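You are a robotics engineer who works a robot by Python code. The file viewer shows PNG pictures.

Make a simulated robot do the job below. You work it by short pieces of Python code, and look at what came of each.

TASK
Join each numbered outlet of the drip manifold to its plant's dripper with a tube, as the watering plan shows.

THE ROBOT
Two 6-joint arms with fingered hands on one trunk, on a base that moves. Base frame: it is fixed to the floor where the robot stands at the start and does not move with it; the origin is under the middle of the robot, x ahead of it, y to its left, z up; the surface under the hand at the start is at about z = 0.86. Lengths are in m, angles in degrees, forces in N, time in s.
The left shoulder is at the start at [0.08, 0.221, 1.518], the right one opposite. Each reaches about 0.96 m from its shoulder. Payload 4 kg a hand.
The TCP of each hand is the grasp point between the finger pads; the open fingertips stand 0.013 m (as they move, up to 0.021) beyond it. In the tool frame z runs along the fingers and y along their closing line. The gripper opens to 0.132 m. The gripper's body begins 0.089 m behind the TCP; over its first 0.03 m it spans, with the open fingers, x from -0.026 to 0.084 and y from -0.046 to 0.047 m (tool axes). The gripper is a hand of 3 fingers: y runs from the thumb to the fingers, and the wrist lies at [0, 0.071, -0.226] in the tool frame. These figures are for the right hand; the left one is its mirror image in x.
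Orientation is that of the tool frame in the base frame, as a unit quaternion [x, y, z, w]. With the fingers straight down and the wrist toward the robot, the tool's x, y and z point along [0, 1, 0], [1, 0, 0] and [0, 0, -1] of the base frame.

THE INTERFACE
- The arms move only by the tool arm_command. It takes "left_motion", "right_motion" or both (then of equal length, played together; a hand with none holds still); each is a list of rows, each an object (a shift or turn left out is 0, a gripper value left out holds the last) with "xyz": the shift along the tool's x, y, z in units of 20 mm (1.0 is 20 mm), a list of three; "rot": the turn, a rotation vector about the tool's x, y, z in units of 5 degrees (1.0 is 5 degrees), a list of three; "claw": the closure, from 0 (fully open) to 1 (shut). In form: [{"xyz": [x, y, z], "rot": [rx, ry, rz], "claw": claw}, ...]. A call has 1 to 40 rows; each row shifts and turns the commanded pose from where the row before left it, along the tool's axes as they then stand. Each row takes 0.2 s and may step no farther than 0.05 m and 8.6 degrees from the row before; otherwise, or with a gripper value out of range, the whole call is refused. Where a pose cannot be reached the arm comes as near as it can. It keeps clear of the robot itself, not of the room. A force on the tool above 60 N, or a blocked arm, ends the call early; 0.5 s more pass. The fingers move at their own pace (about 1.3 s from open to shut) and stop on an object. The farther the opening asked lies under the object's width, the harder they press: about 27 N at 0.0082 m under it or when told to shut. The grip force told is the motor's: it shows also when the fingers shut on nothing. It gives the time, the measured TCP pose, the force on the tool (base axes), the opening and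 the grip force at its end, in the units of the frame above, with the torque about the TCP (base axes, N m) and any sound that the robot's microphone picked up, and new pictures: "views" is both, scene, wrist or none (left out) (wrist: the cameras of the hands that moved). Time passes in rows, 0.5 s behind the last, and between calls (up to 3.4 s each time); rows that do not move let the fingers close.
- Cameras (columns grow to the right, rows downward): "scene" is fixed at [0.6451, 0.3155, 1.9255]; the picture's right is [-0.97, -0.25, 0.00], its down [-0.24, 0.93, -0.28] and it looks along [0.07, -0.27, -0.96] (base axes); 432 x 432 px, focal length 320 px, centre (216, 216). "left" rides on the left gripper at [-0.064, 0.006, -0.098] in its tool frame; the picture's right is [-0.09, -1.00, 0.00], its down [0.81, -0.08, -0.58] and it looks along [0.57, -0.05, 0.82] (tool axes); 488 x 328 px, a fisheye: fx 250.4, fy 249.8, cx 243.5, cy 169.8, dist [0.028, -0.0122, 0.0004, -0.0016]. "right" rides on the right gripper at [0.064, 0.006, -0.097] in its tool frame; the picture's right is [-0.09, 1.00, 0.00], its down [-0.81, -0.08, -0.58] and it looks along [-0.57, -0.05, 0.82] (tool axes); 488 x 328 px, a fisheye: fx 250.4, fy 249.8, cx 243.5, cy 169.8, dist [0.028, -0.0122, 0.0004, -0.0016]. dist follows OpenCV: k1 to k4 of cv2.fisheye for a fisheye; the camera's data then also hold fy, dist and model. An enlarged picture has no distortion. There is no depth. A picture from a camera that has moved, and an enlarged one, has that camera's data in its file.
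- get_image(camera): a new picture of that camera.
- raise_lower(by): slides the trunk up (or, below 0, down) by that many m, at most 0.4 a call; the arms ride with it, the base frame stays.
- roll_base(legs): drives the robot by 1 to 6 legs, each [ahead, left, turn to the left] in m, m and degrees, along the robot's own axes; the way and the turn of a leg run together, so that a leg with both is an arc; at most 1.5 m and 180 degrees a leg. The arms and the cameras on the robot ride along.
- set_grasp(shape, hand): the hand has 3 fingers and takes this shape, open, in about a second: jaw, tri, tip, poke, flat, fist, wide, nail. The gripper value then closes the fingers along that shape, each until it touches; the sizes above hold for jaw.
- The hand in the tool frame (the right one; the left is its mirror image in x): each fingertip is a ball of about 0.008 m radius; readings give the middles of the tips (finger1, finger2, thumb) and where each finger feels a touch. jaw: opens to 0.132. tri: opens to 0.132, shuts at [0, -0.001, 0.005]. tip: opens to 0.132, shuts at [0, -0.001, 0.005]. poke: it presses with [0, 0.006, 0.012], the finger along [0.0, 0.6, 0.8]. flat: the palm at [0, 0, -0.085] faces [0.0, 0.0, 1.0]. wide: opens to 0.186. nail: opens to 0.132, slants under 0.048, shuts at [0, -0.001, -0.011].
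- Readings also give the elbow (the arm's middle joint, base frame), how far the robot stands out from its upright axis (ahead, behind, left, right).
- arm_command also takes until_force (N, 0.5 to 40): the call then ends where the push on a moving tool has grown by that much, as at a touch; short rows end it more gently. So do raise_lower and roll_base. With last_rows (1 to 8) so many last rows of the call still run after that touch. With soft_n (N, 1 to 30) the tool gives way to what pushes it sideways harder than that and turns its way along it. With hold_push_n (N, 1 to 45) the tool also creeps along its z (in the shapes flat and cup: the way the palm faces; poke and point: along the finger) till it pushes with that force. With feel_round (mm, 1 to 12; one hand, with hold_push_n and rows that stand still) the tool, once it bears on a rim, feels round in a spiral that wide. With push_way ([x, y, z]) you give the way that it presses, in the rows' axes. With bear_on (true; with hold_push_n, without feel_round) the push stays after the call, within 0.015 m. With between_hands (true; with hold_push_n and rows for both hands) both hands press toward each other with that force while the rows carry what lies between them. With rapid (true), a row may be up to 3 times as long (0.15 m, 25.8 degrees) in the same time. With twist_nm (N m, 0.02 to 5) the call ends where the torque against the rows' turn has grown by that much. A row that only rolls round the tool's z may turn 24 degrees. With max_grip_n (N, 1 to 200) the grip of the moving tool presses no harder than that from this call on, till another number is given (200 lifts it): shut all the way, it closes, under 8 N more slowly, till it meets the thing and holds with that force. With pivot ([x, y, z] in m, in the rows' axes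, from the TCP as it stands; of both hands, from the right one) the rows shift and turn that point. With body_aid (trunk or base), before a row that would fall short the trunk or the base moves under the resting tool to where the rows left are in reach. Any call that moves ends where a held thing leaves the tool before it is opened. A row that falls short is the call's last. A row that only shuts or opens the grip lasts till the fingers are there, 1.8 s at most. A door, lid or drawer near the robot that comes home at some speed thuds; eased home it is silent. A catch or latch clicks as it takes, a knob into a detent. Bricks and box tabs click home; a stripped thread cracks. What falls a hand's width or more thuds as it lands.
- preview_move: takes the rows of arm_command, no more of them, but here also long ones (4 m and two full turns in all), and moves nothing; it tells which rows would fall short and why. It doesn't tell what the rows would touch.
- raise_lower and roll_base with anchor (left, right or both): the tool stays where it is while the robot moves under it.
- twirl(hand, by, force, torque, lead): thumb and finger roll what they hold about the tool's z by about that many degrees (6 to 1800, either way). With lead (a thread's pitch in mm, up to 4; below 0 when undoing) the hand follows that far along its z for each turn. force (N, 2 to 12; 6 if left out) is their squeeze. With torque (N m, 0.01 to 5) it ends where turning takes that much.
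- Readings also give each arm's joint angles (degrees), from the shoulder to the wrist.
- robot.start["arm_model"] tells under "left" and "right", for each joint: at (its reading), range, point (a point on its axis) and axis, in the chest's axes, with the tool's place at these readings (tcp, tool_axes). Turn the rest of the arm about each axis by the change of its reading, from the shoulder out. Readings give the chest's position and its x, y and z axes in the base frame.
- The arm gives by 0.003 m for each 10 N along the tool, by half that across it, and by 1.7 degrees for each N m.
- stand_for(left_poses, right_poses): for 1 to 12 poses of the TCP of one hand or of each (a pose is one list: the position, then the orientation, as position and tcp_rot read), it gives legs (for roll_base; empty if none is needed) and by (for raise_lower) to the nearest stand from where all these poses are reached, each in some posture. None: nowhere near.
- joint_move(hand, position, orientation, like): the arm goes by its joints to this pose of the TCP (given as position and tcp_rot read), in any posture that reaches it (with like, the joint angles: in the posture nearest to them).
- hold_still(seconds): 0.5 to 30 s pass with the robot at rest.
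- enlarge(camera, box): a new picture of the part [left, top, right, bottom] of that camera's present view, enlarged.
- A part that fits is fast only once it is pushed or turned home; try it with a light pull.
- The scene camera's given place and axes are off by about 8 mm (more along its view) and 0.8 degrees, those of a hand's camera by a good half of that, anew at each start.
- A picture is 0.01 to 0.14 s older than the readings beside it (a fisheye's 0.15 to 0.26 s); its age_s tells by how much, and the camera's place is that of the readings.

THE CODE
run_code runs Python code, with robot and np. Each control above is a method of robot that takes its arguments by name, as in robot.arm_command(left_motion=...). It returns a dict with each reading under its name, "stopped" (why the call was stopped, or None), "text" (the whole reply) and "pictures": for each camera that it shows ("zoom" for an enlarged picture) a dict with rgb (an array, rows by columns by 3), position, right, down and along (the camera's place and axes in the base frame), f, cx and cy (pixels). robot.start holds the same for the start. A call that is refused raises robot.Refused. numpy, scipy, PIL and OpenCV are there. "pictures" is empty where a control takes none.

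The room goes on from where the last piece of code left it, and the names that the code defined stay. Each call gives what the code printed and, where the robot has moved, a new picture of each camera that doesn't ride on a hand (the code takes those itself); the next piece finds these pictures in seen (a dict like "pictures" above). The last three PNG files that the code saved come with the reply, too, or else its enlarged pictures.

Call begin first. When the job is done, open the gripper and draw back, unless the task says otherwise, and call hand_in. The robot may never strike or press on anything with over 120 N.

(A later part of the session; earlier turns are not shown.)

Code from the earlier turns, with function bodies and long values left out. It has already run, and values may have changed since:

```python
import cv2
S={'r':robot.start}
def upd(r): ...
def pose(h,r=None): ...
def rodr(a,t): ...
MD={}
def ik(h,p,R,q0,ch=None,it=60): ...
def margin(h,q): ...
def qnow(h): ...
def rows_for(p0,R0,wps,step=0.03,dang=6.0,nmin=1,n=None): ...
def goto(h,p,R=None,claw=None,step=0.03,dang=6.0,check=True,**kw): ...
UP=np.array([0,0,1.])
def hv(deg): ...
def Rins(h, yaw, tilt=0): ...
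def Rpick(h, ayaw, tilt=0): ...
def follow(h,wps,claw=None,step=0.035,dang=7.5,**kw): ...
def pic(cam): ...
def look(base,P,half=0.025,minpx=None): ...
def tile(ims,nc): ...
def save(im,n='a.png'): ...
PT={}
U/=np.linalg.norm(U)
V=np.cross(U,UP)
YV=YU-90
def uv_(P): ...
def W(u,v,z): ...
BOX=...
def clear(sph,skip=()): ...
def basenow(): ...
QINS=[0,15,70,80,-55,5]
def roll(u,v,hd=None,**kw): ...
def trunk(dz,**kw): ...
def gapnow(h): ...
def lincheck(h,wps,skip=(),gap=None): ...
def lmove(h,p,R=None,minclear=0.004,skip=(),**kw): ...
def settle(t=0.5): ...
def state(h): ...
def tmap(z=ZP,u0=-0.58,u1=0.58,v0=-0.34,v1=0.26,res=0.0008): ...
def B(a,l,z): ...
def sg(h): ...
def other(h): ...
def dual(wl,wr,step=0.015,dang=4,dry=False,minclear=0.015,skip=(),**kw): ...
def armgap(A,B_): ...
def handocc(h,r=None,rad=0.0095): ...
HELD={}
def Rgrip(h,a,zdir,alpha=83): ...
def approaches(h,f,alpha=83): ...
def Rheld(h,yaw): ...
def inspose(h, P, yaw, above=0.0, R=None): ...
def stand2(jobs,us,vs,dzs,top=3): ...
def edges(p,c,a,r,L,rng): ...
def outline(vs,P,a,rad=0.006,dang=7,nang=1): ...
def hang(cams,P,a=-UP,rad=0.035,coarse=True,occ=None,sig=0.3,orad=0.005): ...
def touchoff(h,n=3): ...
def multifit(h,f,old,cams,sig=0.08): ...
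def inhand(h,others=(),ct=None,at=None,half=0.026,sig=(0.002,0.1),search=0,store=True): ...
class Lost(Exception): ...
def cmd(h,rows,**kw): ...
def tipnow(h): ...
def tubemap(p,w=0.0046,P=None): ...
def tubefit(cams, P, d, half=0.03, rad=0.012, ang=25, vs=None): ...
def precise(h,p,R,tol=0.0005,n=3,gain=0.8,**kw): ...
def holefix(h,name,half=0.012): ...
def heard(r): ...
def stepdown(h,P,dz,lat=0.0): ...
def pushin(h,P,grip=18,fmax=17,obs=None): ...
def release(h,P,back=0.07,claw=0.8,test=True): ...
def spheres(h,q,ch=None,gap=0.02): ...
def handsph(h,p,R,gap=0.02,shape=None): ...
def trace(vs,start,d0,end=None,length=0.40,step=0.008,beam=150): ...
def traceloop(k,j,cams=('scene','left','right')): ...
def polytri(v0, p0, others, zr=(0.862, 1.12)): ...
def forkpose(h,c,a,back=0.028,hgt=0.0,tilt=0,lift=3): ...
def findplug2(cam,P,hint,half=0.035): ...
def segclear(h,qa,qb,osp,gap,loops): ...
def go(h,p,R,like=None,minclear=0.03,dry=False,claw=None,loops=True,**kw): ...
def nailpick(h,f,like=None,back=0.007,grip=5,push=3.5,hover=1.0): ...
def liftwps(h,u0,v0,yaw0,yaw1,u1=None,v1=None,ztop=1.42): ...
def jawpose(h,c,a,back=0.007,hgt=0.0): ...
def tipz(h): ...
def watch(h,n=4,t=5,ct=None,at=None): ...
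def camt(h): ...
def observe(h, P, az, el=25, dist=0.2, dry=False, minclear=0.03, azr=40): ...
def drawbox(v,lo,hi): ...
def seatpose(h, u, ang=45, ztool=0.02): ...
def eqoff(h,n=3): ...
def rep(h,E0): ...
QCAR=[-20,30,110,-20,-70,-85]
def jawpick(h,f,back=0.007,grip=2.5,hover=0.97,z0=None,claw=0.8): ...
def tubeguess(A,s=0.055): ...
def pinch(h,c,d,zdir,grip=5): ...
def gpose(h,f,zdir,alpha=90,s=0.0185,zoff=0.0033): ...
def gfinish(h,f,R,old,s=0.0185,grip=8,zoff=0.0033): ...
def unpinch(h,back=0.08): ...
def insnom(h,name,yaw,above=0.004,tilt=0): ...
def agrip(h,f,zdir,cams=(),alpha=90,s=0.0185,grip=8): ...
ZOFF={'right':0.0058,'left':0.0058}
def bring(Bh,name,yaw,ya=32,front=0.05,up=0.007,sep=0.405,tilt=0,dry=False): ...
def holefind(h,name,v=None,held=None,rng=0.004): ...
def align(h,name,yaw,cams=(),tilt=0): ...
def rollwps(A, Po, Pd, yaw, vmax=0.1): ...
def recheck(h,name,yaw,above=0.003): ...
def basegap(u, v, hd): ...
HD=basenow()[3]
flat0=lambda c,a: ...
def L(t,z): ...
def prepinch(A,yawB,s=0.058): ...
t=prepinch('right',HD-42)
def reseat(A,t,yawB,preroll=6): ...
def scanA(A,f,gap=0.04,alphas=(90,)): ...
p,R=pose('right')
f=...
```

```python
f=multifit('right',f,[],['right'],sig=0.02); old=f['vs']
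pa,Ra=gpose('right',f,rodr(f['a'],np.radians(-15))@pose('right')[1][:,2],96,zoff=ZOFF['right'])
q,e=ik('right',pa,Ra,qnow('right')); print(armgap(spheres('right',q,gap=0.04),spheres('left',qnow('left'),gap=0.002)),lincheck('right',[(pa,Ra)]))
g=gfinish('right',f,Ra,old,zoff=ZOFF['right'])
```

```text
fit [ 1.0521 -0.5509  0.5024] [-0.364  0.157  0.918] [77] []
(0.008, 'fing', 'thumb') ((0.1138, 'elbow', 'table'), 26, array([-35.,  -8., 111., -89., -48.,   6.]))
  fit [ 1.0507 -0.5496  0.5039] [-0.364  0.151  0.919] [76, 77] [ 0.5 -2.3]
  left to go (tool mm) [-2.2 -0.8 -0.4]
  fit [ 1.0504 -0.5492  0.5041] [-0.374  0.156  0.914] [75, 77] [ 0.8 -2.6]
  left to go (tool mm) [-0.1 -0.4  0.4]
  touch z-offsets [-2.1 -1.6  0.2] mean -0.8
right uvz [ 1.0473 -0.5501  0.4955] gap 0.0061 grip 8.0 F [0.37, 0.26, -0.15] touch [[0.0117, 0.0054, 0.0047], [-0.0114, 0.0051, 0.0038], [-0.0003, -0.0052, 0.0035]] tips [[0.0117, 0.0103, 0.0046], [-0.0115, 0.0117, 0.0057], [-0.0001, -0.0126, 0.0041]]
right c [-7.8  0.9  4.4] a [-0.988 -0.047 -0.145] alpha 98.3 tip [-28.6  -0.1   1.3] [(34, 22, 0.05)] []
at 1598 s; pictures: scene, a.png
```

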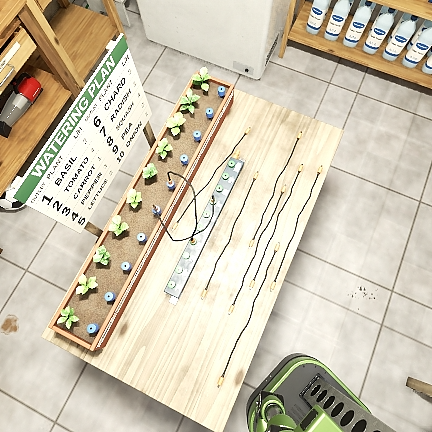

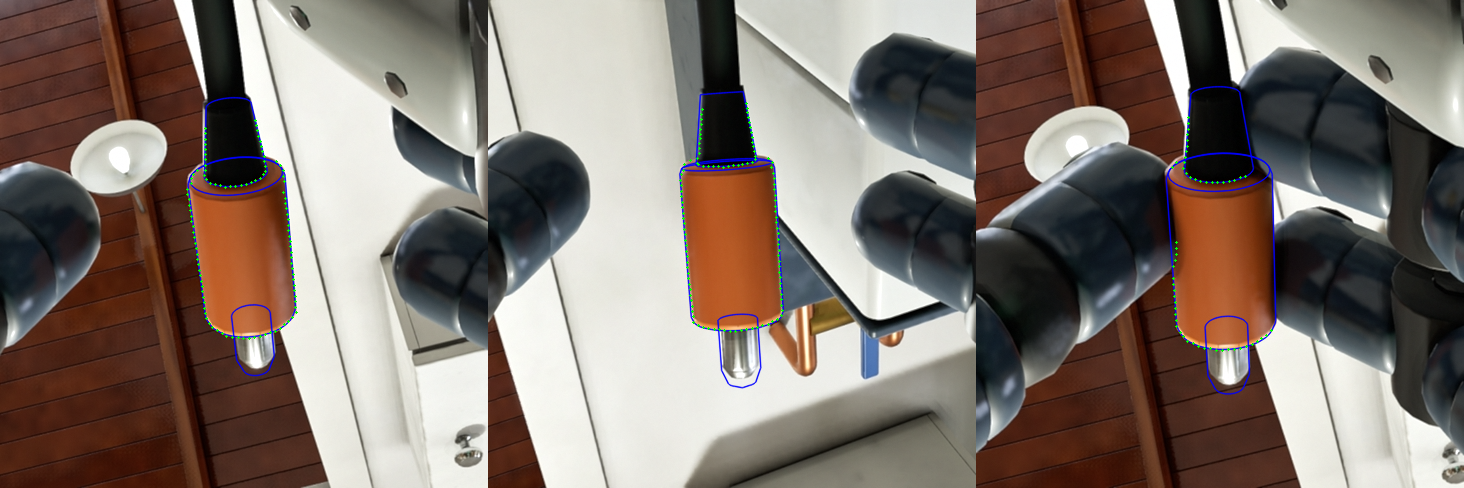

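```python
def unpinch(h,back=0.08):
    o=other(h); osp=spheres(o,qnow(o),gap=gapnow(o)); p,R=pose(h)
    print(' unpinch gaps',armgap(handsph(h,p,R,0.02),osp),armgap(handsph(h,p-R[:,2]*0.03-UP*0.012,R,0.02),osp))
    cmd(h,[{'claw':0.86},{},{}],max_grip_n=200); p,R=pose(h); lmove(h,p-R[:,2]*0.03-UP*0.012,R,step=0.008); lmove(h,p-R[:,2]*back-UP*0.015,R,step=0.015,claw=0.6,max_grip_n=200)
def tubeguess(A,s=0.07):
    p,R=pose(A); ct,at=HELD[A]; d=-(R@at); return p+R@ct+d*(s+0.007),d
def reseat(A,t,yawB,preroll=10,th=-10):
    Bh=other(A); Rb=pinch(Bh,t['c']-hv(yawB)*0.001,t['a'],hv(yawB))
    cmd(Bh,[{'claw':c} for c in (0.7,0.8,0.86,0.9)],max_grip_n=3.5); cmd(Bh,[{'claw':1.0},{}],max_grip_n=3.5); settle()
    tp=np.array(S['r'][Bh+'_fingertips']); sp=(tp[0,1]+tp[1,1])/2-tp[2,1]; print(' pinch spread',round(sp*1000,1),S['r'][Bh+'_finger_force'],eqoff(A))
    ims=[look(pic(c),t['c']+UP*0.02,0.045)['rgb'] for c in (Bh,A)]; save(tile(ims,2),'b.png')
    if sp<0.0145: raise Exception('pinch may be empty')
    cmd(A,[{'claw':0.85},{'claw':0.78},{'claw':0.70},{}],max_grip_n=200); settle(0.5)
    pb,Rb=pose(Bh); 
    if preroll: ax=np.cross(-Rb[:,1],UP); ax/=np.linalg.norm(ax); goto(Bh,pb,rodr(ax,np.radians(preroll))@Rb,dang=2)
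    settle(1.0); return regrip(A,-Rb[:,1],th)
def regrip(A,lean,th=-10):
    Bh=other(A); p,R=pose(A); a0=-sg(A)*R[:,0]*np.cos(0.35)+lean*np.sin(0.35)
    f=hang([A,Bh],p+R@np.array([-sg(A)*0.004,0,0.007])+lean*0.014,a=a0,rad=0.018,occ=handocc(A)); print(' plug in tool',np.round(R.T@(f['c']-p)*1000,1),np.round(R.T@f['a'],2))
    if f['rms'][0][0]<55: save(tile(f['ims'],2)); raise Exception('poor fit')
    f=multifit(A,f,[],[A],sig=0.02); old=f['vs']; pa,Ra=gpose(A,f,rodr(f['a'],np.radians(sg(A)*th))@R[:,2],89,zoff=ZOFF[A]); q,e=ik(A,pa,Ra,qnow(A)); gp=armgap(spheres(A,q,gap=0.04),spheres(Bh,qnow(Bh),gap=0.002)); print(' ',np.round(q),gp,lincheck(A,[(pa,Ra)]))
    if gp[0]<0.004: raise Exception('hands too close')
    return gfinish(A,f,Ra,old,zoff=ZOFF[A])
unpinch('left')
lmove('right',B(0.58,0,0.51),Rpick('right',HD+42,95),step=0.008,dang=3); settle(2)
t=prepinch('right',HD-42,0.072)
```

```text
unpinch gaps (0.01, 'thumb', 'fing') (0.018, 'thumb', 'fing')
left [  9  -9 109  94 -90  16] -> [  8  -5 112  81 -92   7] clear (0.04, 'tip', 'fing') range [ 1.03 -0.63  0.43] [ 1.04 -0.63  0.44]
tube [ 1.0657 -0.5567  0.4368] [-0.16  0.13 -0.98] 0.88
(np.float64(-1.316666666666667), array([-0.6   , -1.4   , -1.6333]))
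at 1609 s; pictures: scene, a.png
```

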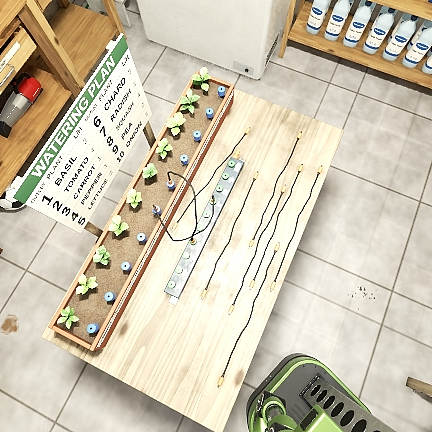

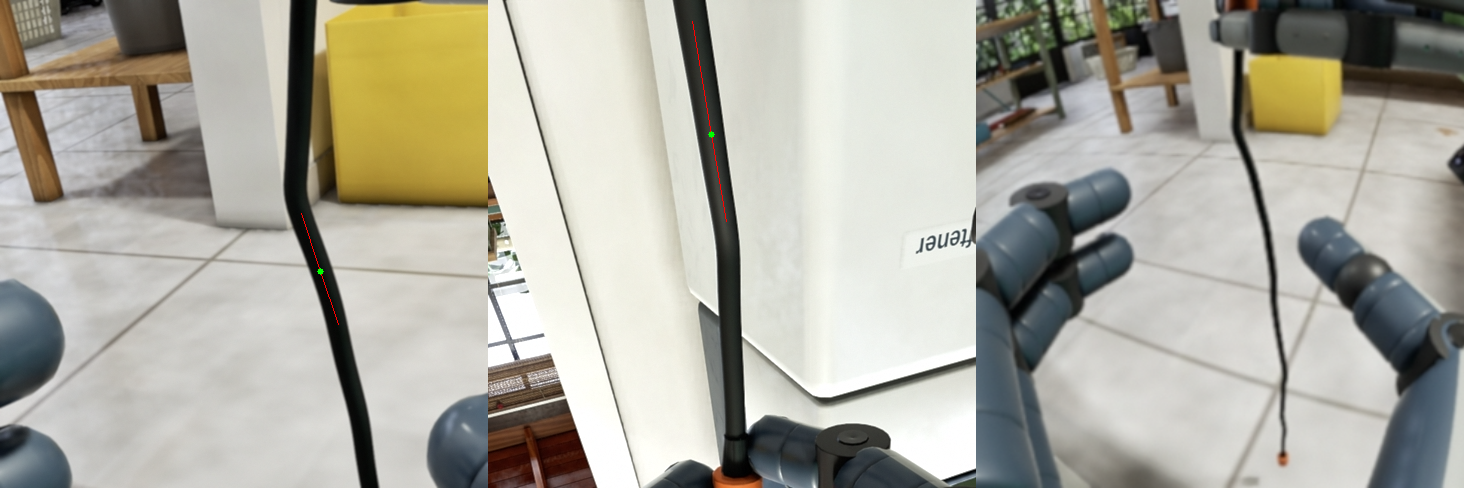

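```python
go('left',B(0.50,0.22,0.45),Rins('left',HD-5,5),like=QINS,claw=0.6)
trunk(-0.40); trunk(-0.04); print(eqoff('right'))
wps=[(B(0.60,0.0,1.45),Rpick('right',HD+30,92))]; print(lincheck('right',wps)); follow('right',wps,step=0.015,dang=3)
r=upd(robot.roll_base(legs=[[-0.10*np.sin(np.radians(70))*0,0,0.0]])) if False else None
u,v,dz,hd=basenow(); r=upd(robot.roll_base(legs=[[0,0,YV-hd]])); print(r['stopped'],basenow()); settle(2); state('right'); state('left')
save(tmap(),'map.png')
```

```text
left [  8  -6 113  81 -92   8] -> [ 23 -23 128  80 -71  21] clear (0.038, 'tip', 'fing') range [ 1.05 -0.79  0.44] [ 1.06 -0.66  0.45]
follow err left [0.0086 2.2783]
(np.float64(-1.0666666666666669), array([-0.4667, -1.7333, -1.0333]))
((0.2291, 'tip', 'softener'), 11, array([-30.,  21., 136., -43., -71., -73.]))
None (np.float64(0.5142466295078839), np.float64(-0.7576562994010152), -0.03689999999999993, -10.7)
right uvz [ 0.5082 -0.1564  1.4513] gap 0.0062 grip 7.7 F [-0.14, 0.1, -0.28] touch [[0.0106, 0.0047, 0.0043], [-0.011, 0.0061, 0.0041], [0.0001, -0.0064, 0.0028]] tips [[0.0117, 0.0103, 0.0046], [-0.0115, 0.0117, 0.0057], [-0.0001, -0.0126, 0.0041]]
left uvz [ 0.7218 -0.2491  1.1545] gap 0.0528 grip 0.0 F [-0.08, 0.04, -0.02] touch None tips [[-0.0116, 0.0341, 0.0046], [0.0117, 0.0341, 0.0051], [-0.0003, -0.0357, 0.005]]
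at 1633 s; pictures: scene, map.png
```

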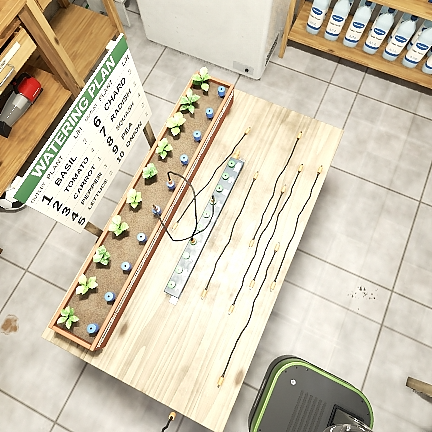

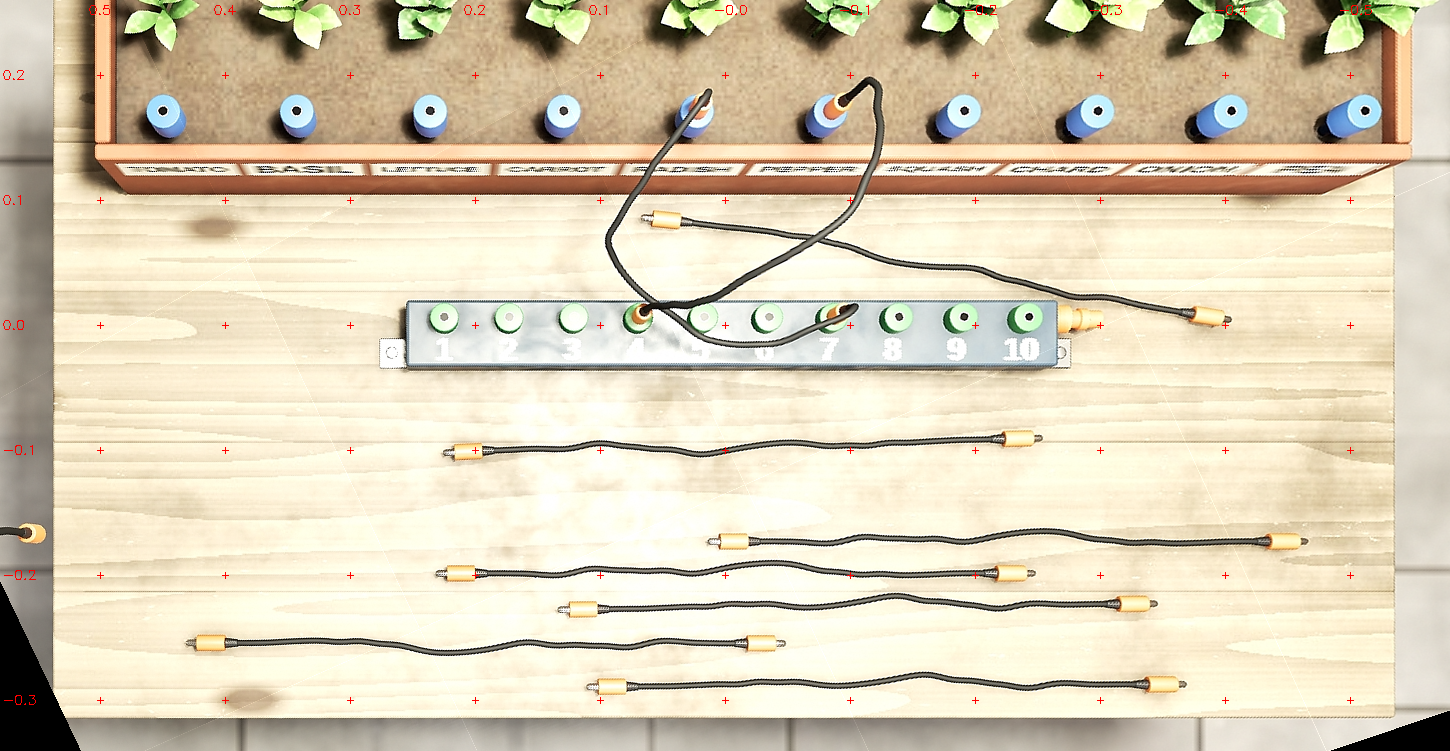

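```python
def addplug(name):
    c=uv_(PT[name]); BOX['p'+name]=([c[0]-0.006,c[1]-0.006,c[2]],[c[0]+0.006,c[1]+0.006,c[2]+0.033])
for n in ('o7','d5','o4','d6'): addplug(n)
def plan(A,on,dn,yo,yd,ya=30,dus=(0.0,),top=4,vh=-0.11,us=None):
    Bh=other(A); uo=uv_(PT[on])[0]; s=sg(A); out=[]
    for du in dus:
        Ph=W(uo+du,vh,1.0)
        jobs=[(Bh,insnom(Bh,on,yo),QINS),(A,(PT[on]+UP*0.43,Rpick(A,YV+s*ya,86)),QCAR),(Bh,(Ph,Rins(Bh,YV-s*15,0)),QINS),(A,(Ph+UP*0.43,Rpick(A,YV+s*ya,86)),QCAR),(A,insnom(A,dn,yd),QINS)]
        for o in stand2(jobs,np.round(uo+np.arange(-0.25,0.26,0.05),3) if us is None else us,[-0.63,-0.66,-0.69],[0,-0.06,-0.12],top=top): print(du,o); out.append(o)
    return out
plan('right','o8','d7',10,30,dus=(0.0,0.08))
for yo in (0,10,20):
    p,R=insnom('left','o8',yo,-0.01); print(yo,clear(handsph('left',p,R,0.012),('manifold',)),clear(handsph('left',p,R,0.026),('manifold',)))
```

```text
0.0 (23.8, -0.325, -0.63, -0.12, [[2, -9, 91, 103, -33, -15, 0.019], [-49, 34, 106, -63, -74, -58, 0.191], [24, -18, 109, 90, -79, 1, 0.081], [-60, 40, 119, -70, -86, -74, 0.223], [-24, 32, 52, 96, -47, -9, 0.061]])
0.0 (23.6, -0.375, -0.63, -0.12, [[11, -8, 90, 99, -41, -12, 0.019], [-53, 39, 98, -67, -74, -53, 0.21], [33, -14, 106, 90, -88, 2, 0.081], [-63, 44, 111, -74, -86, -68, 0.24], [-28, 37, 42, 102, -43, -16, 0.061]])
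0.0 (23.3, -0.325, -0.66, -0.12, [[1, -5, 87, 103, -32, -15, 0.019], [-46, 37, 102, -62, -71, -57, 0.204], [21, -14, 106, 89, -76, 2, 0.081], [-57, 42, 116, -67, -84, -72, 0.232], [-23, 39, 39, 101, -48, -16, 0.061]])
0.0 (22.6, -0.275, -0.66, -0.12, [[-7, -4, 86, 108, -24, -19, 0.019], [-42, 33, 109, -57, -71, -62, 0.189], [12, -16, 108, 89, -67, 2, 0.081], [-53, 39, 124, -63, -85, -77, 0.217], [-18, 34, 48, 96, -52, -10, 0.061]])
0.08 (24.6, -0.275, -0.63, -0.06, [[-8, -5, 77, 128, -29, -41, 0.021], [-45, 24, 112, -61, -69, -55, 0.218], [29, -14, 96, 91, -84, -8, 0.081], [-62, 35, 115, -73, -84, -63, 0.261], [-19, 32, 41, 104, -53, -22, 0.061]])
0.08 (24.1, -0.275, -0.66, -0.12, [[-7, -4, 86, 108, -24, -19, 0.019], [-42, 33, 109, -57, -71, -62, 0.189], [27, -12, 104, 90, -82, 2, 0.081], [-59, 44, 111, -70, -84, -69, 0.242], [-18, 34, 48, 96, -52, -10, 0.061]])
0.08 (23.8, -0.275, -0.63, -0.12, [[-8, -9, 91, 109, -24, -20, 0.019], [-45, 30, 114, -59, -73, -63, 0.176], [29, -16, 108, 90, -84, 2, 0.081], [-62, 42, 114, -72, -86, -70, 0.233], [-19, 28, 58, 93, -51, -5, 0.061]])
0.08 (23.3, -0.325, -0.66, -0.12, [[1, -5, 87, 103, -32, -15, 0.019], [-46, 37, 102, -62, -71, -57, 0.204], [34, -8, 101, 90, -89, 3, 0.081], [-62, 47, 102, -73, -83, -63, 0.262], [-23, 39, 39, 101, -48, -16, 0.061]])
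0 (0.0024, 'fing', 'po7') (-0.0017, 'fing', 'po7')
10 (0.0072, 'fing', 'po7') (0.0049, 'fing', 'po7')
20 (0.013, 'fing', 'po7') (0.0119, 'fing', 'po7')
at 1633 s; pictures: none, as the robot has not moved
```

```python
roll(-0.31,-0.757); roll(-0.31,-0.645)
go('left',W(0.03,-0.17,1.12),Rins('left',YV-10,0),like=QINS,claw=0.0)
lmove('right',W(-0.14,-0.11,1.45),Rpick('right',YV+30,92),step=0.012)
trunk(-0.11,anchor='right'); settle(3); state('right'); state('left')
def findhang(Bh,drop=0.433,rad=0.04):
    A=other(Bh); Ph=pose(A)[0]-UP*drop
    f=hang([Bh,'scene'],Ph,rad=rad); save(tile([cv2.resize(i,(488,488)) for i in f['ims']],2),'b.png'); return f
f=findhang('left')
```

```text
base [ -0.294  -0.762  -0.038 -10.8  ]
base [ -0.311  -0.645  -0.037 -10.7  ]
left [ 23 -24 129  80 -72  20] -> [  51  -14  112   91 -100    8] clear (0.0543, 'tip', 'loop0') range [-0.08 -0.17  1.12] [ 0.03 -0.14  1.15]
follow err left [0.0041 0.4207]
right uvz [-0.141  -0.1103  1.4508] gap 0.0062 grip 7.9 F [-0.1, -0.12, -0.33] touch [[0.0113, 0.0046, 0.0038], [-0.0105, 0.0054, 0.0047], [0.0009, -0.0064, 0.0032]] tips [[0.0117, 0.0103, 0.0046], [-0.0115, 0.0117, 0.0057], [-0.0001, -0.0126, 0.0041]]
left uvz [ 0.0276 -0.1685  1.0462] gap 0.1316 grip 0.1 F [0.16, -0.09, -0.09] touch None tips [[-0.0118, 0.0738, 0.0051], [0.0122, 0.0735, 0.0051], [0.0004, -0.0752, 0.0033]]
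hang [-0.1445 -0.1132  1.0178] axis [ 0.023 -0.019 -1.   ] [(70, 34, 0.06), (72, 6, 0.22)] [0.2 0.7] 63 345
at 1653 s; pictures: scene, b.png
```

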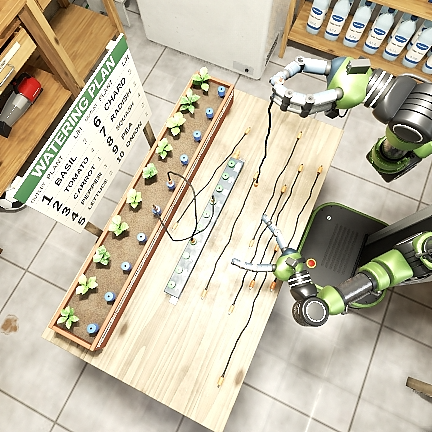

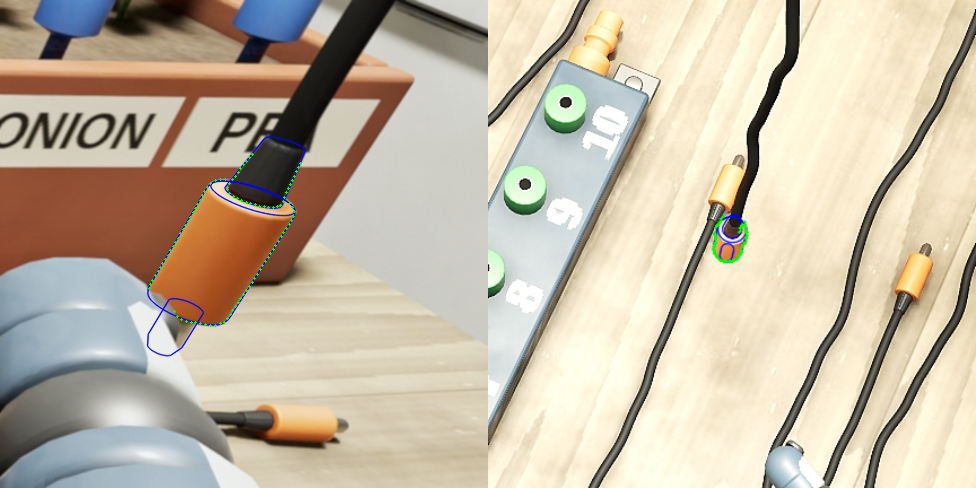

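```python
g=agrip('left',f,hv(YV-5),alpha=88.5)
def bring(Bh,name,yaw,ya=32,front=0.05,up=0.008,sep=0.405,tilt=0,dry=False,ta=86):
    A=other(Bh); R=Rheld(Bh,yaw)
    if tilt: R=rodr(np.cross(UP,hv(YV+yaw)),np.radians(tilt))@R
    p2,_=inspose(Bh,PT[name],yaw,up,R); p1=p2-hv(YV+yaw)*front; pb=pose(Bh)[0]; p0=p1-V*0.03; p0[2]=max(pb[2]-0.03,p1[2]); p1a=p1-V*0.02
    Ra=Rpick(A,YV+sg(A)*ya,ta); pf=inspose(Bh,PT[name],yaw,-0.004,R)[0]
    wb=[(p0,R),(p1a,R),(p1,R),(p2,R)]; wa=[(p0+UP*(sep+0.005),Ra),(p1a+UP*sep,Ra),(p1+UP*sep,Ra),(pf+UP*sep,Ra)]
    return dual(*( (wb,wa) if Bh=='left' else (wa,wb)),step=0.01,dry=dry,minclear=0.004)
bring('left','o8',13,ya=30,ta=92,dry=True)
```

```text
goto err left [0.0548 2.5688]
  fit [-0.1459 -0.1116  1.0161] [ 0.055 -0.063 -0.997] [73] []
goto err left [0.1018 4.9885]
goto err left [0.1193 4.9885]
Traceback (most recent call last):
  File "code191", line 1, in <module>
    g=agrip('left',f,hv(YV-5),alpha=88.5)
  File "code164", line 6, in agrip
    return gfinish(h,f,R,old,s,grip,ZOFF[h])
  File "code161", line 3, in gfinish
    precise(h,ap_(f,R),R,step=0.012,dang=4,tol=0.0008,n=3)
    ~~~~~~~^^^^^^^^^^^^^^^^^^^^^^^^^^^^^^^^^^^^^^^^^^^^^^^
  File "code97", line 8, in precise
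    if e[0]>0.005: raise Exception('pose not reached %s'%(e,))
                   ^^^^^^^^^^^^^^^^^^^^^^^^^^^^^^^^^^^^^^^^^^^
Exception: pose not reached (np.float64(0.11930966659277786), np.float64(4.988478707631871))
at 1657 s; pictures: scene, 2592_zoom.png
```

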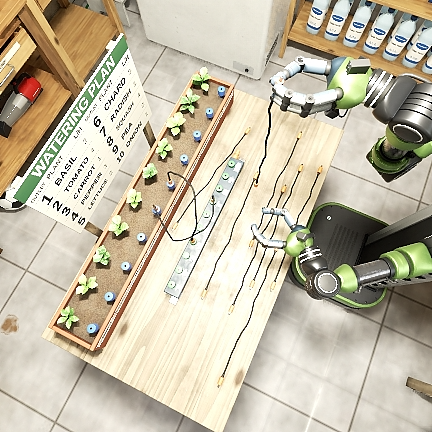

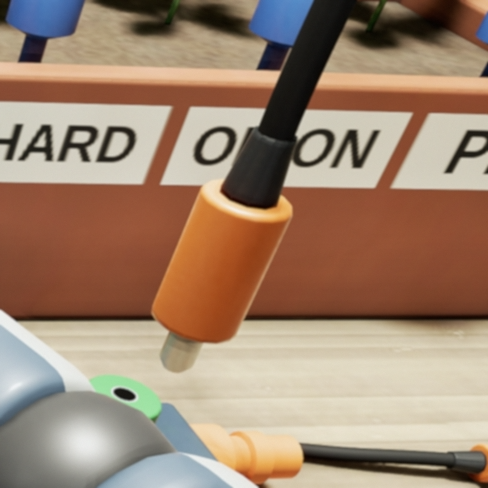

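```python
print(np.round(qnow('left'))); state('left')
pa,R=gpose('left',f,hv(YV-5),88.5,zoff=ZOFF['left'])
p0,R0=pose('left')
for tg in (pa-R[:,2]*0.05,p0+V*0.03,p0+V*0.06):
    r=robot.preview_move(left_motion=rows_for(p0,R0,[(tg,R)],0.03,6)); print(r['text'][-700:] if isinstance(r,dict) else r)
```

```text
[ 40. -24. 119.  88. -87.   6.]
left uvz [-0.0405 -0.171   1.038 ] gap 0.0431 grip 0.1 F [-0.11, 0.5, 0.26] touch None tips [[-0.0118, 0.0294, 0.005], [0.0127, 0.0295, 0.0052], [0.0004, -0.0295, 0.004]]
left hand would fall short: row 1, 2, 3, 4 (row 1: the arm would meet the robot's body; short by 0.025 m and 1.0 degrees; another posture of the arm reaches the last pose; with body_aid the robot looks for a place from which the rows are in reach)
left fingertips at the last pose, as now bent (base frame): [[0.602, -0.023, 1.04], [0.601, -0.022, 1.016], [0.585, -0.079, 1.027]]
every row is in reach
left fingertips at the last pose, as now bent (base frame): [[0.647, 0.07, 1.05], [0.646, 0.071, 1.026], [0.63, 0.014, 1.037]]
every row is in reach
left fingertips at the last pose, as now bent (base frame): [[0.676, 0.065, 1.05], [0.675, 0.066, 1.026], [0.659, 0.009, 1.037]]
at 1657 s; pictures: scene
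```

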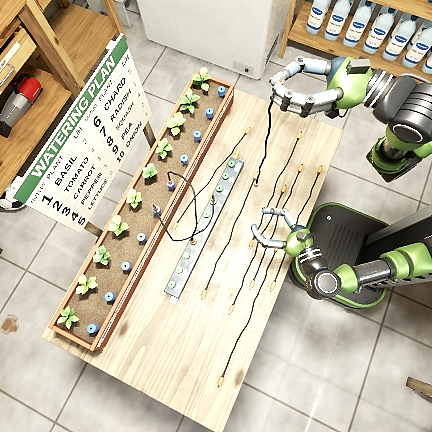

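```python
def margin(h,q):
    r=MD[h]['rng']; return float(min(np.minimum(q-r[:,0],r[:,1]-q).min(),(q[1]+21)*2))
lmove('right',pose('right')[0]+V*0.05-U*0.01,None,step=0.006)
lmove('left',W(-0.04,-0.12,1.035),Rins('left',YV-8,0),claw=0.0,max_grip_n=200); settle(3)
f=findhang('left')
g=agrip('left',f,hv(YV-8),alpha=88.5)
bring('left','o8',13,ya=30,ta=92,dry=True)
```

```text
hang [-0.1537 -0.0655  1.0173] axis [ 0.026 -0.034 -0.999] [(70, 35, 0.09), (73, 9, 0.24)] [0.1 0.4] 58 350
  fit [-0.1529 -0.062   1.0174] [ 0.022 -0.031 -0.999] [73] []
  fit [-0.153  -0.0639  1.0174] [ 0.009 -0.024 -1.   ] [75, 75] [-0.7 -0.9]
  left to go (tool mm) [ 0.4 -0.6 -2.2]
  fit [-0.1532 -0.0646  1.0174] [ 0.01  -0.029 -1.   ] [69, 75] [-1.1 -1.2]
  left to go (tool mm) [-2.  -0.2 -0. ]
  fit [-0.1532 -0.0634  1.0178] [ 0.009 -0.026 -1.   ] [68, 75] [-0.8 -0.3]
  left to go (tool mm) [-0.1  1.1  0.7]
  touch z-offsets [-0.2 -0.6 -0.2] mean -0.3
left uvz [-0.1533 -0.0697  1.0256] gap 0.0068 grip 8.5 F [0.17, 0.24, 0.14] touch [[-0.0109, 0.0048, 0.0031], [0.0114, 0.0071, 0.0048], [-0.0001, -0.0056, 0.0039]] tips [[-0.0122, 0.0113, 0.0049], [0.0115, 0.0127, 0.0055], [0.0006, -0.0122, 0.0044]]
left c [7.3 1.5 6.3] a [ 0.998 -0.067  0.019] alpha 88.9 tip [28.4  0.1  6.8] [(29, 21, 0.06)] []
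Traceback (most recent call last):
  File "code193", line 7, in <module>
    bring('left','o8',13,ya=30,ta=92,dry=True)
    ~~~~~^^^^^^^^^^^^^^^^^^^^^^^^^^^^^^^^^^^^^
TypeError: bring() got an unexpected keyword argument 'ta'. Did you mean 'ya'?
at 1689 s; pictures: scene, b.png, a.png
```

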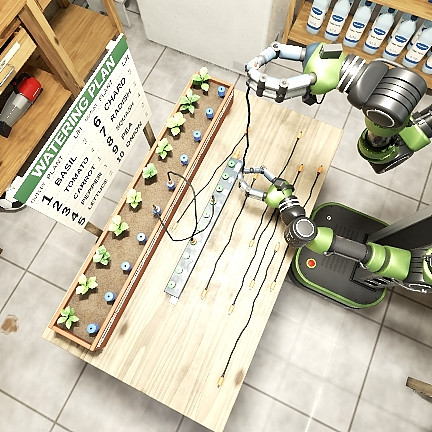

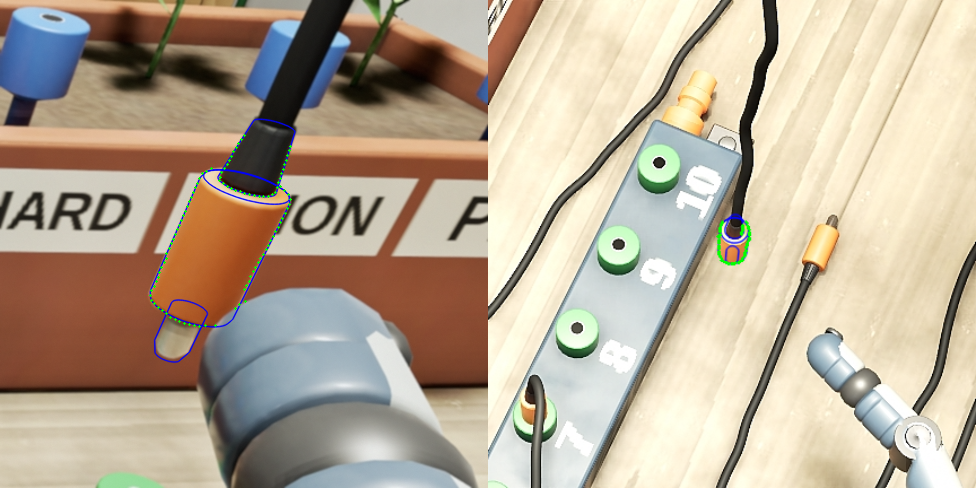

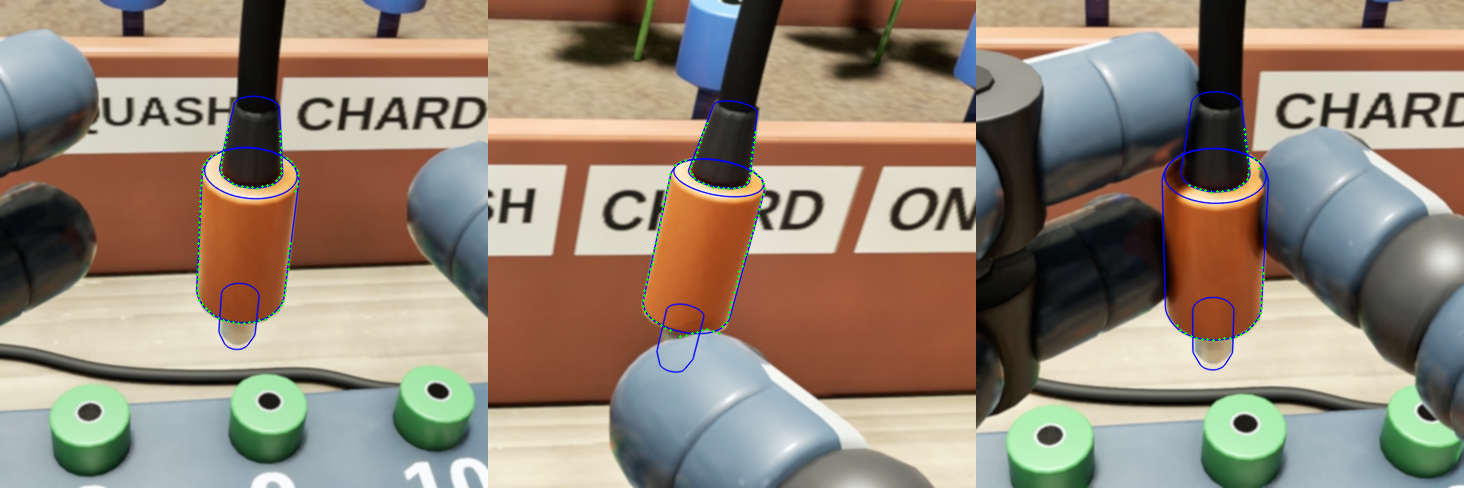

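```python
def bring(Bh,name,yaw,ya=32,front=0.05,up=0.008,sep=0.405,tilt=0,dry=False,ta=86):
    A=other(Bh); R=Rheld(Bh,yaw)
    if tilt: R=rodr(np.cross(UP,hv(YV+yaw)),np.radians(tilt))@R
    p2,_=inspose(Bh,PT[name],yaw,up,R); p1=p2-hv(YV+yaw)*front; pb=pose(Bh)[0]; p0=p1-V*0.02; p0[2]=max(pb[2]-0.04,p1[2]); p1a=p1-V*0.01
    Ra=Rpick(A,YV+sg(A)*ya,ta); pf=inspose(Bh,PT[name],yaw,-0.004,R)[0]
    wb=[(p0,R),(p1a,R),(p1,R),(p2,R)]; wa=[(p0+UP*(sep+0.005),Ra),(p1a+UP*sep,Ra),(p1+UP*sep,Ra),(pf+UP*sep,Ra)]
    for h,w in ((Bh,wb),(A,wa)):
        tx=robot.preview_move(**{h+'_motion':rows_for(*pose(h),w,0.04,8)})['text']
        if 'fall short' in tx: raise Exception(tx)
    return dual(*( (wb,wa) if Bh=='left' else (wa,wb)),step=0.01,dry=dry,minclear=0.004)
bring('left','o8',13,ya=30,ta=92); settle(1)
P=align('left','o8',13); P=recheck('left','o8',13)
```

```text
clear (0.0092, 'fing', 'po7', 'left') hands (0.152, 'fore', 'elbow') margin 5 rows 20 [ -4.  -7.  90.  99. -23. -13.] [-47.  30. 107. -65. -67. -50.]
  hole o8 [1.5 0.3] 0.95
left c [6.8 1.2 7. ] a [ 0.997 -0.065  0.036] alpha 87.9 tip [27.8 -0.1  7.8] [(30, 21, 0.05)] []
left c [8.5 0.6 5.2] a [ 0.998 -0.064  0.028] alpha 88.4 tip [29.6 -0.7  5.8] [(35, 21, 0.04)] []
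  tip over hole [-2.1 -0.7  2.3]
  hole o8 [-1.5 -0.2] 0.93
left c [8.4 0.6 4.9] a [ 0.998 -0.065  0.027] alpha 88.5 tip [29.4 -0.8  5.5] [(36, 22, 0.06)] []
  tip over hole [ 0.6 -0.2  2.4]
at 1697 s; pictures: scene, a.png
```

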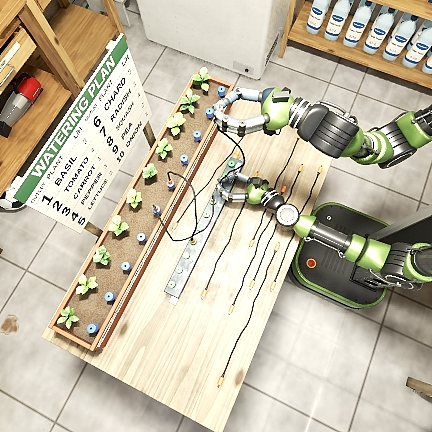

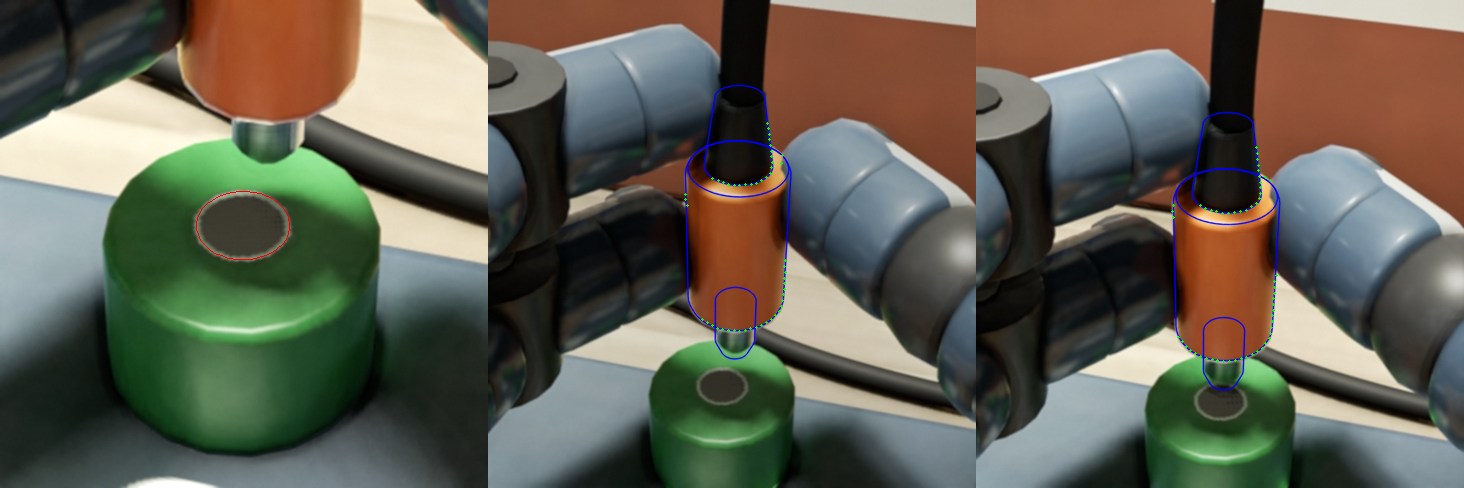

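```python
ok=pushin('left',P)
if ok:
    release('left',P,back=0.055,claw=0.82); addplug('o8')
```

```text
[-0.7 -1.1  1.1] [-0.33 -0.07  0.  ] 8.2
   [-0.1  1.  -0.6] [-0.1   0.24  0.23] 8.1
   [ 0.2  0.5 -1.5] [0.1  0.02 0.1 ] 8.3
   [ 0.3  0.1 -0.7] [ 0.01 -0.27  0.  ] 8.0
   [ 1.4 -0.6 -2.7] [0.23 0.05 0.13] 7.7
   [ 0.3  0.  -4. ] [-0.1  -0.41  2.46] 7.8
   [ 0.7 -1.2 -4.8] [ 0.09 -0.27  3.73] 8.4
   [ 0.8 -0.9 -6.5] [ 0.55 -0.68  4.34] 17.4
   [ 2.5 -1.1 -7.7] [ 0.24 -0.26  6.33] 18.3
   [ 1.4 -0.  -6.9] [-0.46 -0.45  8.06] 17.9
   [ 1.8 -2.  -7.3] [-0.82  0.91 10.13] 17.8
   [  1.5  -0.4 -10.4] [-0.17  0.77 10.27] 17.9
heard: snap
   [  1.8  -0.8 -11.5] [-0.34  0.27  8.63] 17.8
SNAP
left uvz [-0.1281 -0.0039  0.9229] gap 0.0074 grip 17.8 F [-0.34, 0.27, 8.63] touch [[-0.0115, 0.0061, 0.0029], [0.0108, 0.0077, 0.0046], [0.0004, -0.0034, 0.0033]] tips [[-0.0122, 0.0113, 0.0049], [0.0115, 0.0127, 0.0055], [0.0001, -0.0098, 0.0022]]
   [  1.4  -0.8 -11.3] [0.27 0.55 5.76] 18.1
   [ -0.1  -1.3 -11.9] [1.52 0.22 1.59] 17.8
   [  2.3  -1.4 -10.2] [ 1.13 -1.19 -1.56] 18.4
   [ 0.4  0.2 -9.7] [ 0.91 -1.32 -3.17] 17.8
pull -3.17 moved 1.9
left uvz [-0.1405 -0.0589  0.9261] gap 0.024 grip 0.1 F [0.5, 0.2, -0.2] touch None tips [[-0.012, 0.0194, 0.0043], [0.0118, 0.0196, 0.0047], [-0.0003, -0.0211, 0.0043]]
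at 1723 s; pictures: scene, b.png
```

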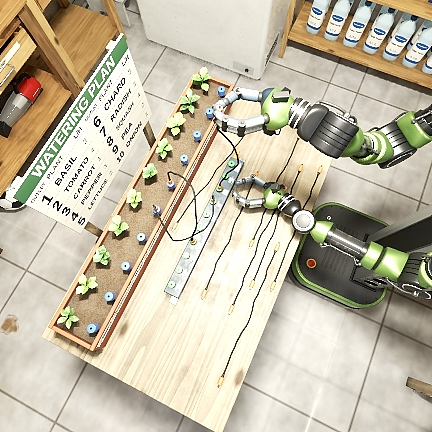

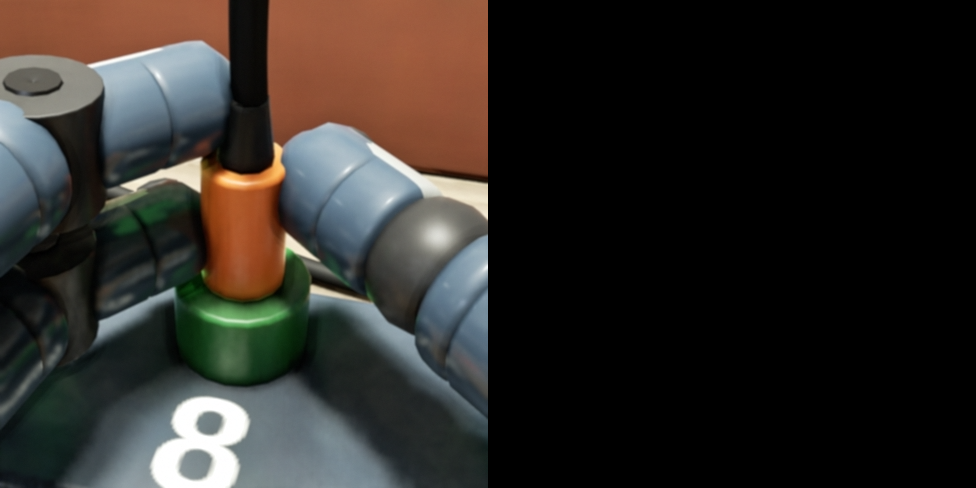

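```python
lmove('left',W(-0.06,-0.11,0.96),Rins('left',YV+5,0)); lmove('left',W(0.05,-0.13,1.03),Rins('left',YV-10,0))
def overwps(A,on,dn,yd,yroll=None,up=0.02):
    s=sg(A); yroll=yd if yroll is None else yroll
    wps=rollwps(A,PT[on],PT[dn],yroll); wps[0]=(wps[0][0]-UP*0.014,wps[0][1]); wps[1]=(wps[1][0]-UP*0.01,wps[1][1])
    pe,Re=inspose(A,PT[dn],s*yd,up); wps+=[(pe-hv(YV+s*yd)*0.02+UP*0.035,Re),(pe,Re)]
    q=qnow(A)
    for p,R in wps: q,e=ik(A,p,R,q); print(uv_(p),np.round(q),round(e,4),round(np.linalg.norm(p-PT[on]-UP*0.032),3))
    print(lincheck(A,wps)); pf,_=inspose(A,PT[dn],s*yd,-0.012); print('seated',clear(handsph(A,pf,Re,0.012),(dn,)),clear(handsph(A,pf,Re,0.026),(dn,)),ik(A,pf,Re,q)[0].round())
    return wps
for yd in (30,45): wps=overwps('right','o8','d7',yd,45)
```

```text
[-0.1476  0.0556  1.3129] [-32.  33. 105. -23. -70. -50.] 0.0 0.381
[-0.1701  0.1     1.2769] [-25.  37.  96.  -2. -77. -35.] 0.0 0.357
[-0.177   0.1     1.2269] [-21.  35.  92.  19. -80. -20.] 0.0 0.311
[-0.1687  0.1     1.1769] [-18.  33.  84.  41. -77.  -7.] 0.0 0.264
[-0.1549  0.1     1.1269] [-17.  33.  72.  64. -71.  -1.] 0.0 0.217
[-0.1527  0.1074  1.074 ] [-22.  29.  59.  99. -49. -15.] 0.0 0.176
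[-0.1427  0.1248  1.039 ] [-22.  36.  41. 108. -51. -29.] 0.0 0.162
((0.0282, 'fing', 'plants'), 35, array([-22.,  36.,  41., 108., -51., -29.]))
seated (0.0118, 'fing', 'd8') (0.0088, 'fing', 'd8') [-22.  42.  23. 115. -56. -42.]
[-0.1476  0.0556  1.3129] [-32.  33. 105. -23. -70. -50.] 0.0 0.381
[-0.1701  0.1     1.2769] [-25.  37.  96.  -2. -77. -35.] 0.0 0.357
[-0.177   0.1     1.2269] [-21.  35.  92.  19. -80. -20.] 0.0 0.311
[-0.1687  0.1     1.1769] [-18.  33.  84.  41. -77.  -7.] 0.0 0.264
[-0.1549  0.1     1.1269] [-17.  33.  72.  64. -71.  -1.] 0.0 0.217
[-0.1582  0.1112  1.074 ] [-16.  38.  43.  98. -70. -19.] 0.0 0.18
[-0.144   0.1254  1.039 ] [-17.  53.   8. 105. -73. -40.] 0.0099 0.163
Traceback (most recent call last):
  File "code196", line 10, in <module>
    for yd in (30,45): wps=overwps('right','o8','d7',yd,45)
                           ~~~~~~~^^^^^^^^^^^^^^^^^^^^^^^^^
  File "code196", line 8, in overwps
    print(lincheck(A,wps)); pf,_=inspose(A,PT[dn],s*yd,-0.012); print('seated',clear(handsph(A,pf,Re,0.012),(dn,)),clear(handsph(A,pf,Re,0.026),(dn,)),ik(A,pf,Re,q)[0].round())
          ~~~~~~~~^^^^^^^
  File "code21", line 31, in lincheck
    if e>2e-3 or np.abs(q2-q).max()>30: raise Exception('linear path fails at %s q %s'%(uv_(p),np.round(q2)))
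                                        ^^^^^^^^^^^^^^^^^^^^^^^^^^^^^^^^^^^^^^^^^^^^^^^^^^^^^^^^^^^^^^^^^^^^^
Exception: linear path fails at [-0.144   0.1254  1.039 ] q [-17.  45.  23. 103. -71. -31.]
at 1726 s; pictures: scene
```

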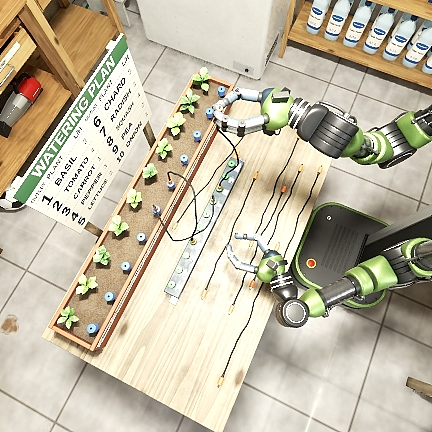

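```python
roll(-0.20,-0.638,anchor='right'); trunk(-0.135,anchor='right'); state('right')
wps=overwps('right','o8','d7',33,45)
follow('right',wps,step=0.012,dang=4); print(eqoff('right')); settle(1)
save(tile([look(pic('left'),PT['d7']-V*0.05+UP*0.03,0.16)['rgb'],cv2.resize(look(pic('scene'),PT['d7']-V*0.05,0.16)['rgb'],(488,488))],2),'b.png')
P=align('right','d7',33); P=recheck('right','d7',33)
```

```text
base [ -0.198  -0.636  -0.111 -10.   ]
right uvz [-0.1306 -0.005   1.3328] gap 0.0062 grip 7.7 F [-1.0, 0.0, 0.9] touch [[0.0106, 0.0052, 0.0038], [-0.0104, 0.0064, 0.0034], [-0.0004, -0.0049, 0.0032]] tips [[0.0117, 0.0103, 0.0046], [-0.0115, 0.0117, 0.0057], [-0.0001, -0.0126, 0.0041]]
[-0.1476  0.0556  1.3129] [-20.  30. 117. -11. -76. -60.] 0.0 0.381
[-0.1701  0.1     1.2769] [-13.  34. 107.   7. -85. -43.] 0.0 0.357
[-0.177   0.1     1.2269] [ -9.  32. 101.  27. -90. -25.] 0.0 0.311
[-0.1687  0.1     1.1769] [ -7.  30.  93.  47. -88. -10.] 0.0 0.264
[-0.1549  0.1     1.1269] [ -6.  28.  82.  67. -83.   1.] 0.0 0.217
[-0.1539  0.1081  1.074 ] [ -9.  23.  72.  93. -64.  -5.] 0.0 0.177
[-0.143   0.1248  1.039 ] [-10.  27.  59.  97. -64. -14.] 0.0 0.162
((0.0266, 'fing', 'plants'), 23, array([-10.,  27.,  59.,  97., -64., -14.]))
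seated (0.0114, 'fing', 'd8') (0.0084, 'fing', 'd8') [-10.  28.  51. 100. -65. -21.]
(np.float64(-1.3000000000000003), array([-0.1333, -3.    , -1.0333]))
  hole d7 [1.7 2. ] 0.99
right c [-8.4  0.3  3.8] a [-0.987  0.026 -0.157] alpha 99.1 tip [-29.2   0.8   0.4] [(8, 3, 0.04)] []
right c [-8.6  0.3  3.5] a [-0.986 -0.04  -0.16 ] alpha 99.2 tip [-29.4  -0.5   0.1] [(13, 4, 0.15)] []
  tip over hole [-3.   0.1  4. ]
  hole d7 [-1.   0.7] 0.99
right c [-8.6  0.3  3.1] a [-0.986 -0.048 -0.161] alpha 99.3 tip [-29.4  -0.7  -0.3] [(12, 3, 0.07)] []
  tip over hole [-0.8  1.4  4. ]
[ 0.3209 -0.9376 -0.7006]
at 1757 s; pictures: scene, b.png, a.png
```

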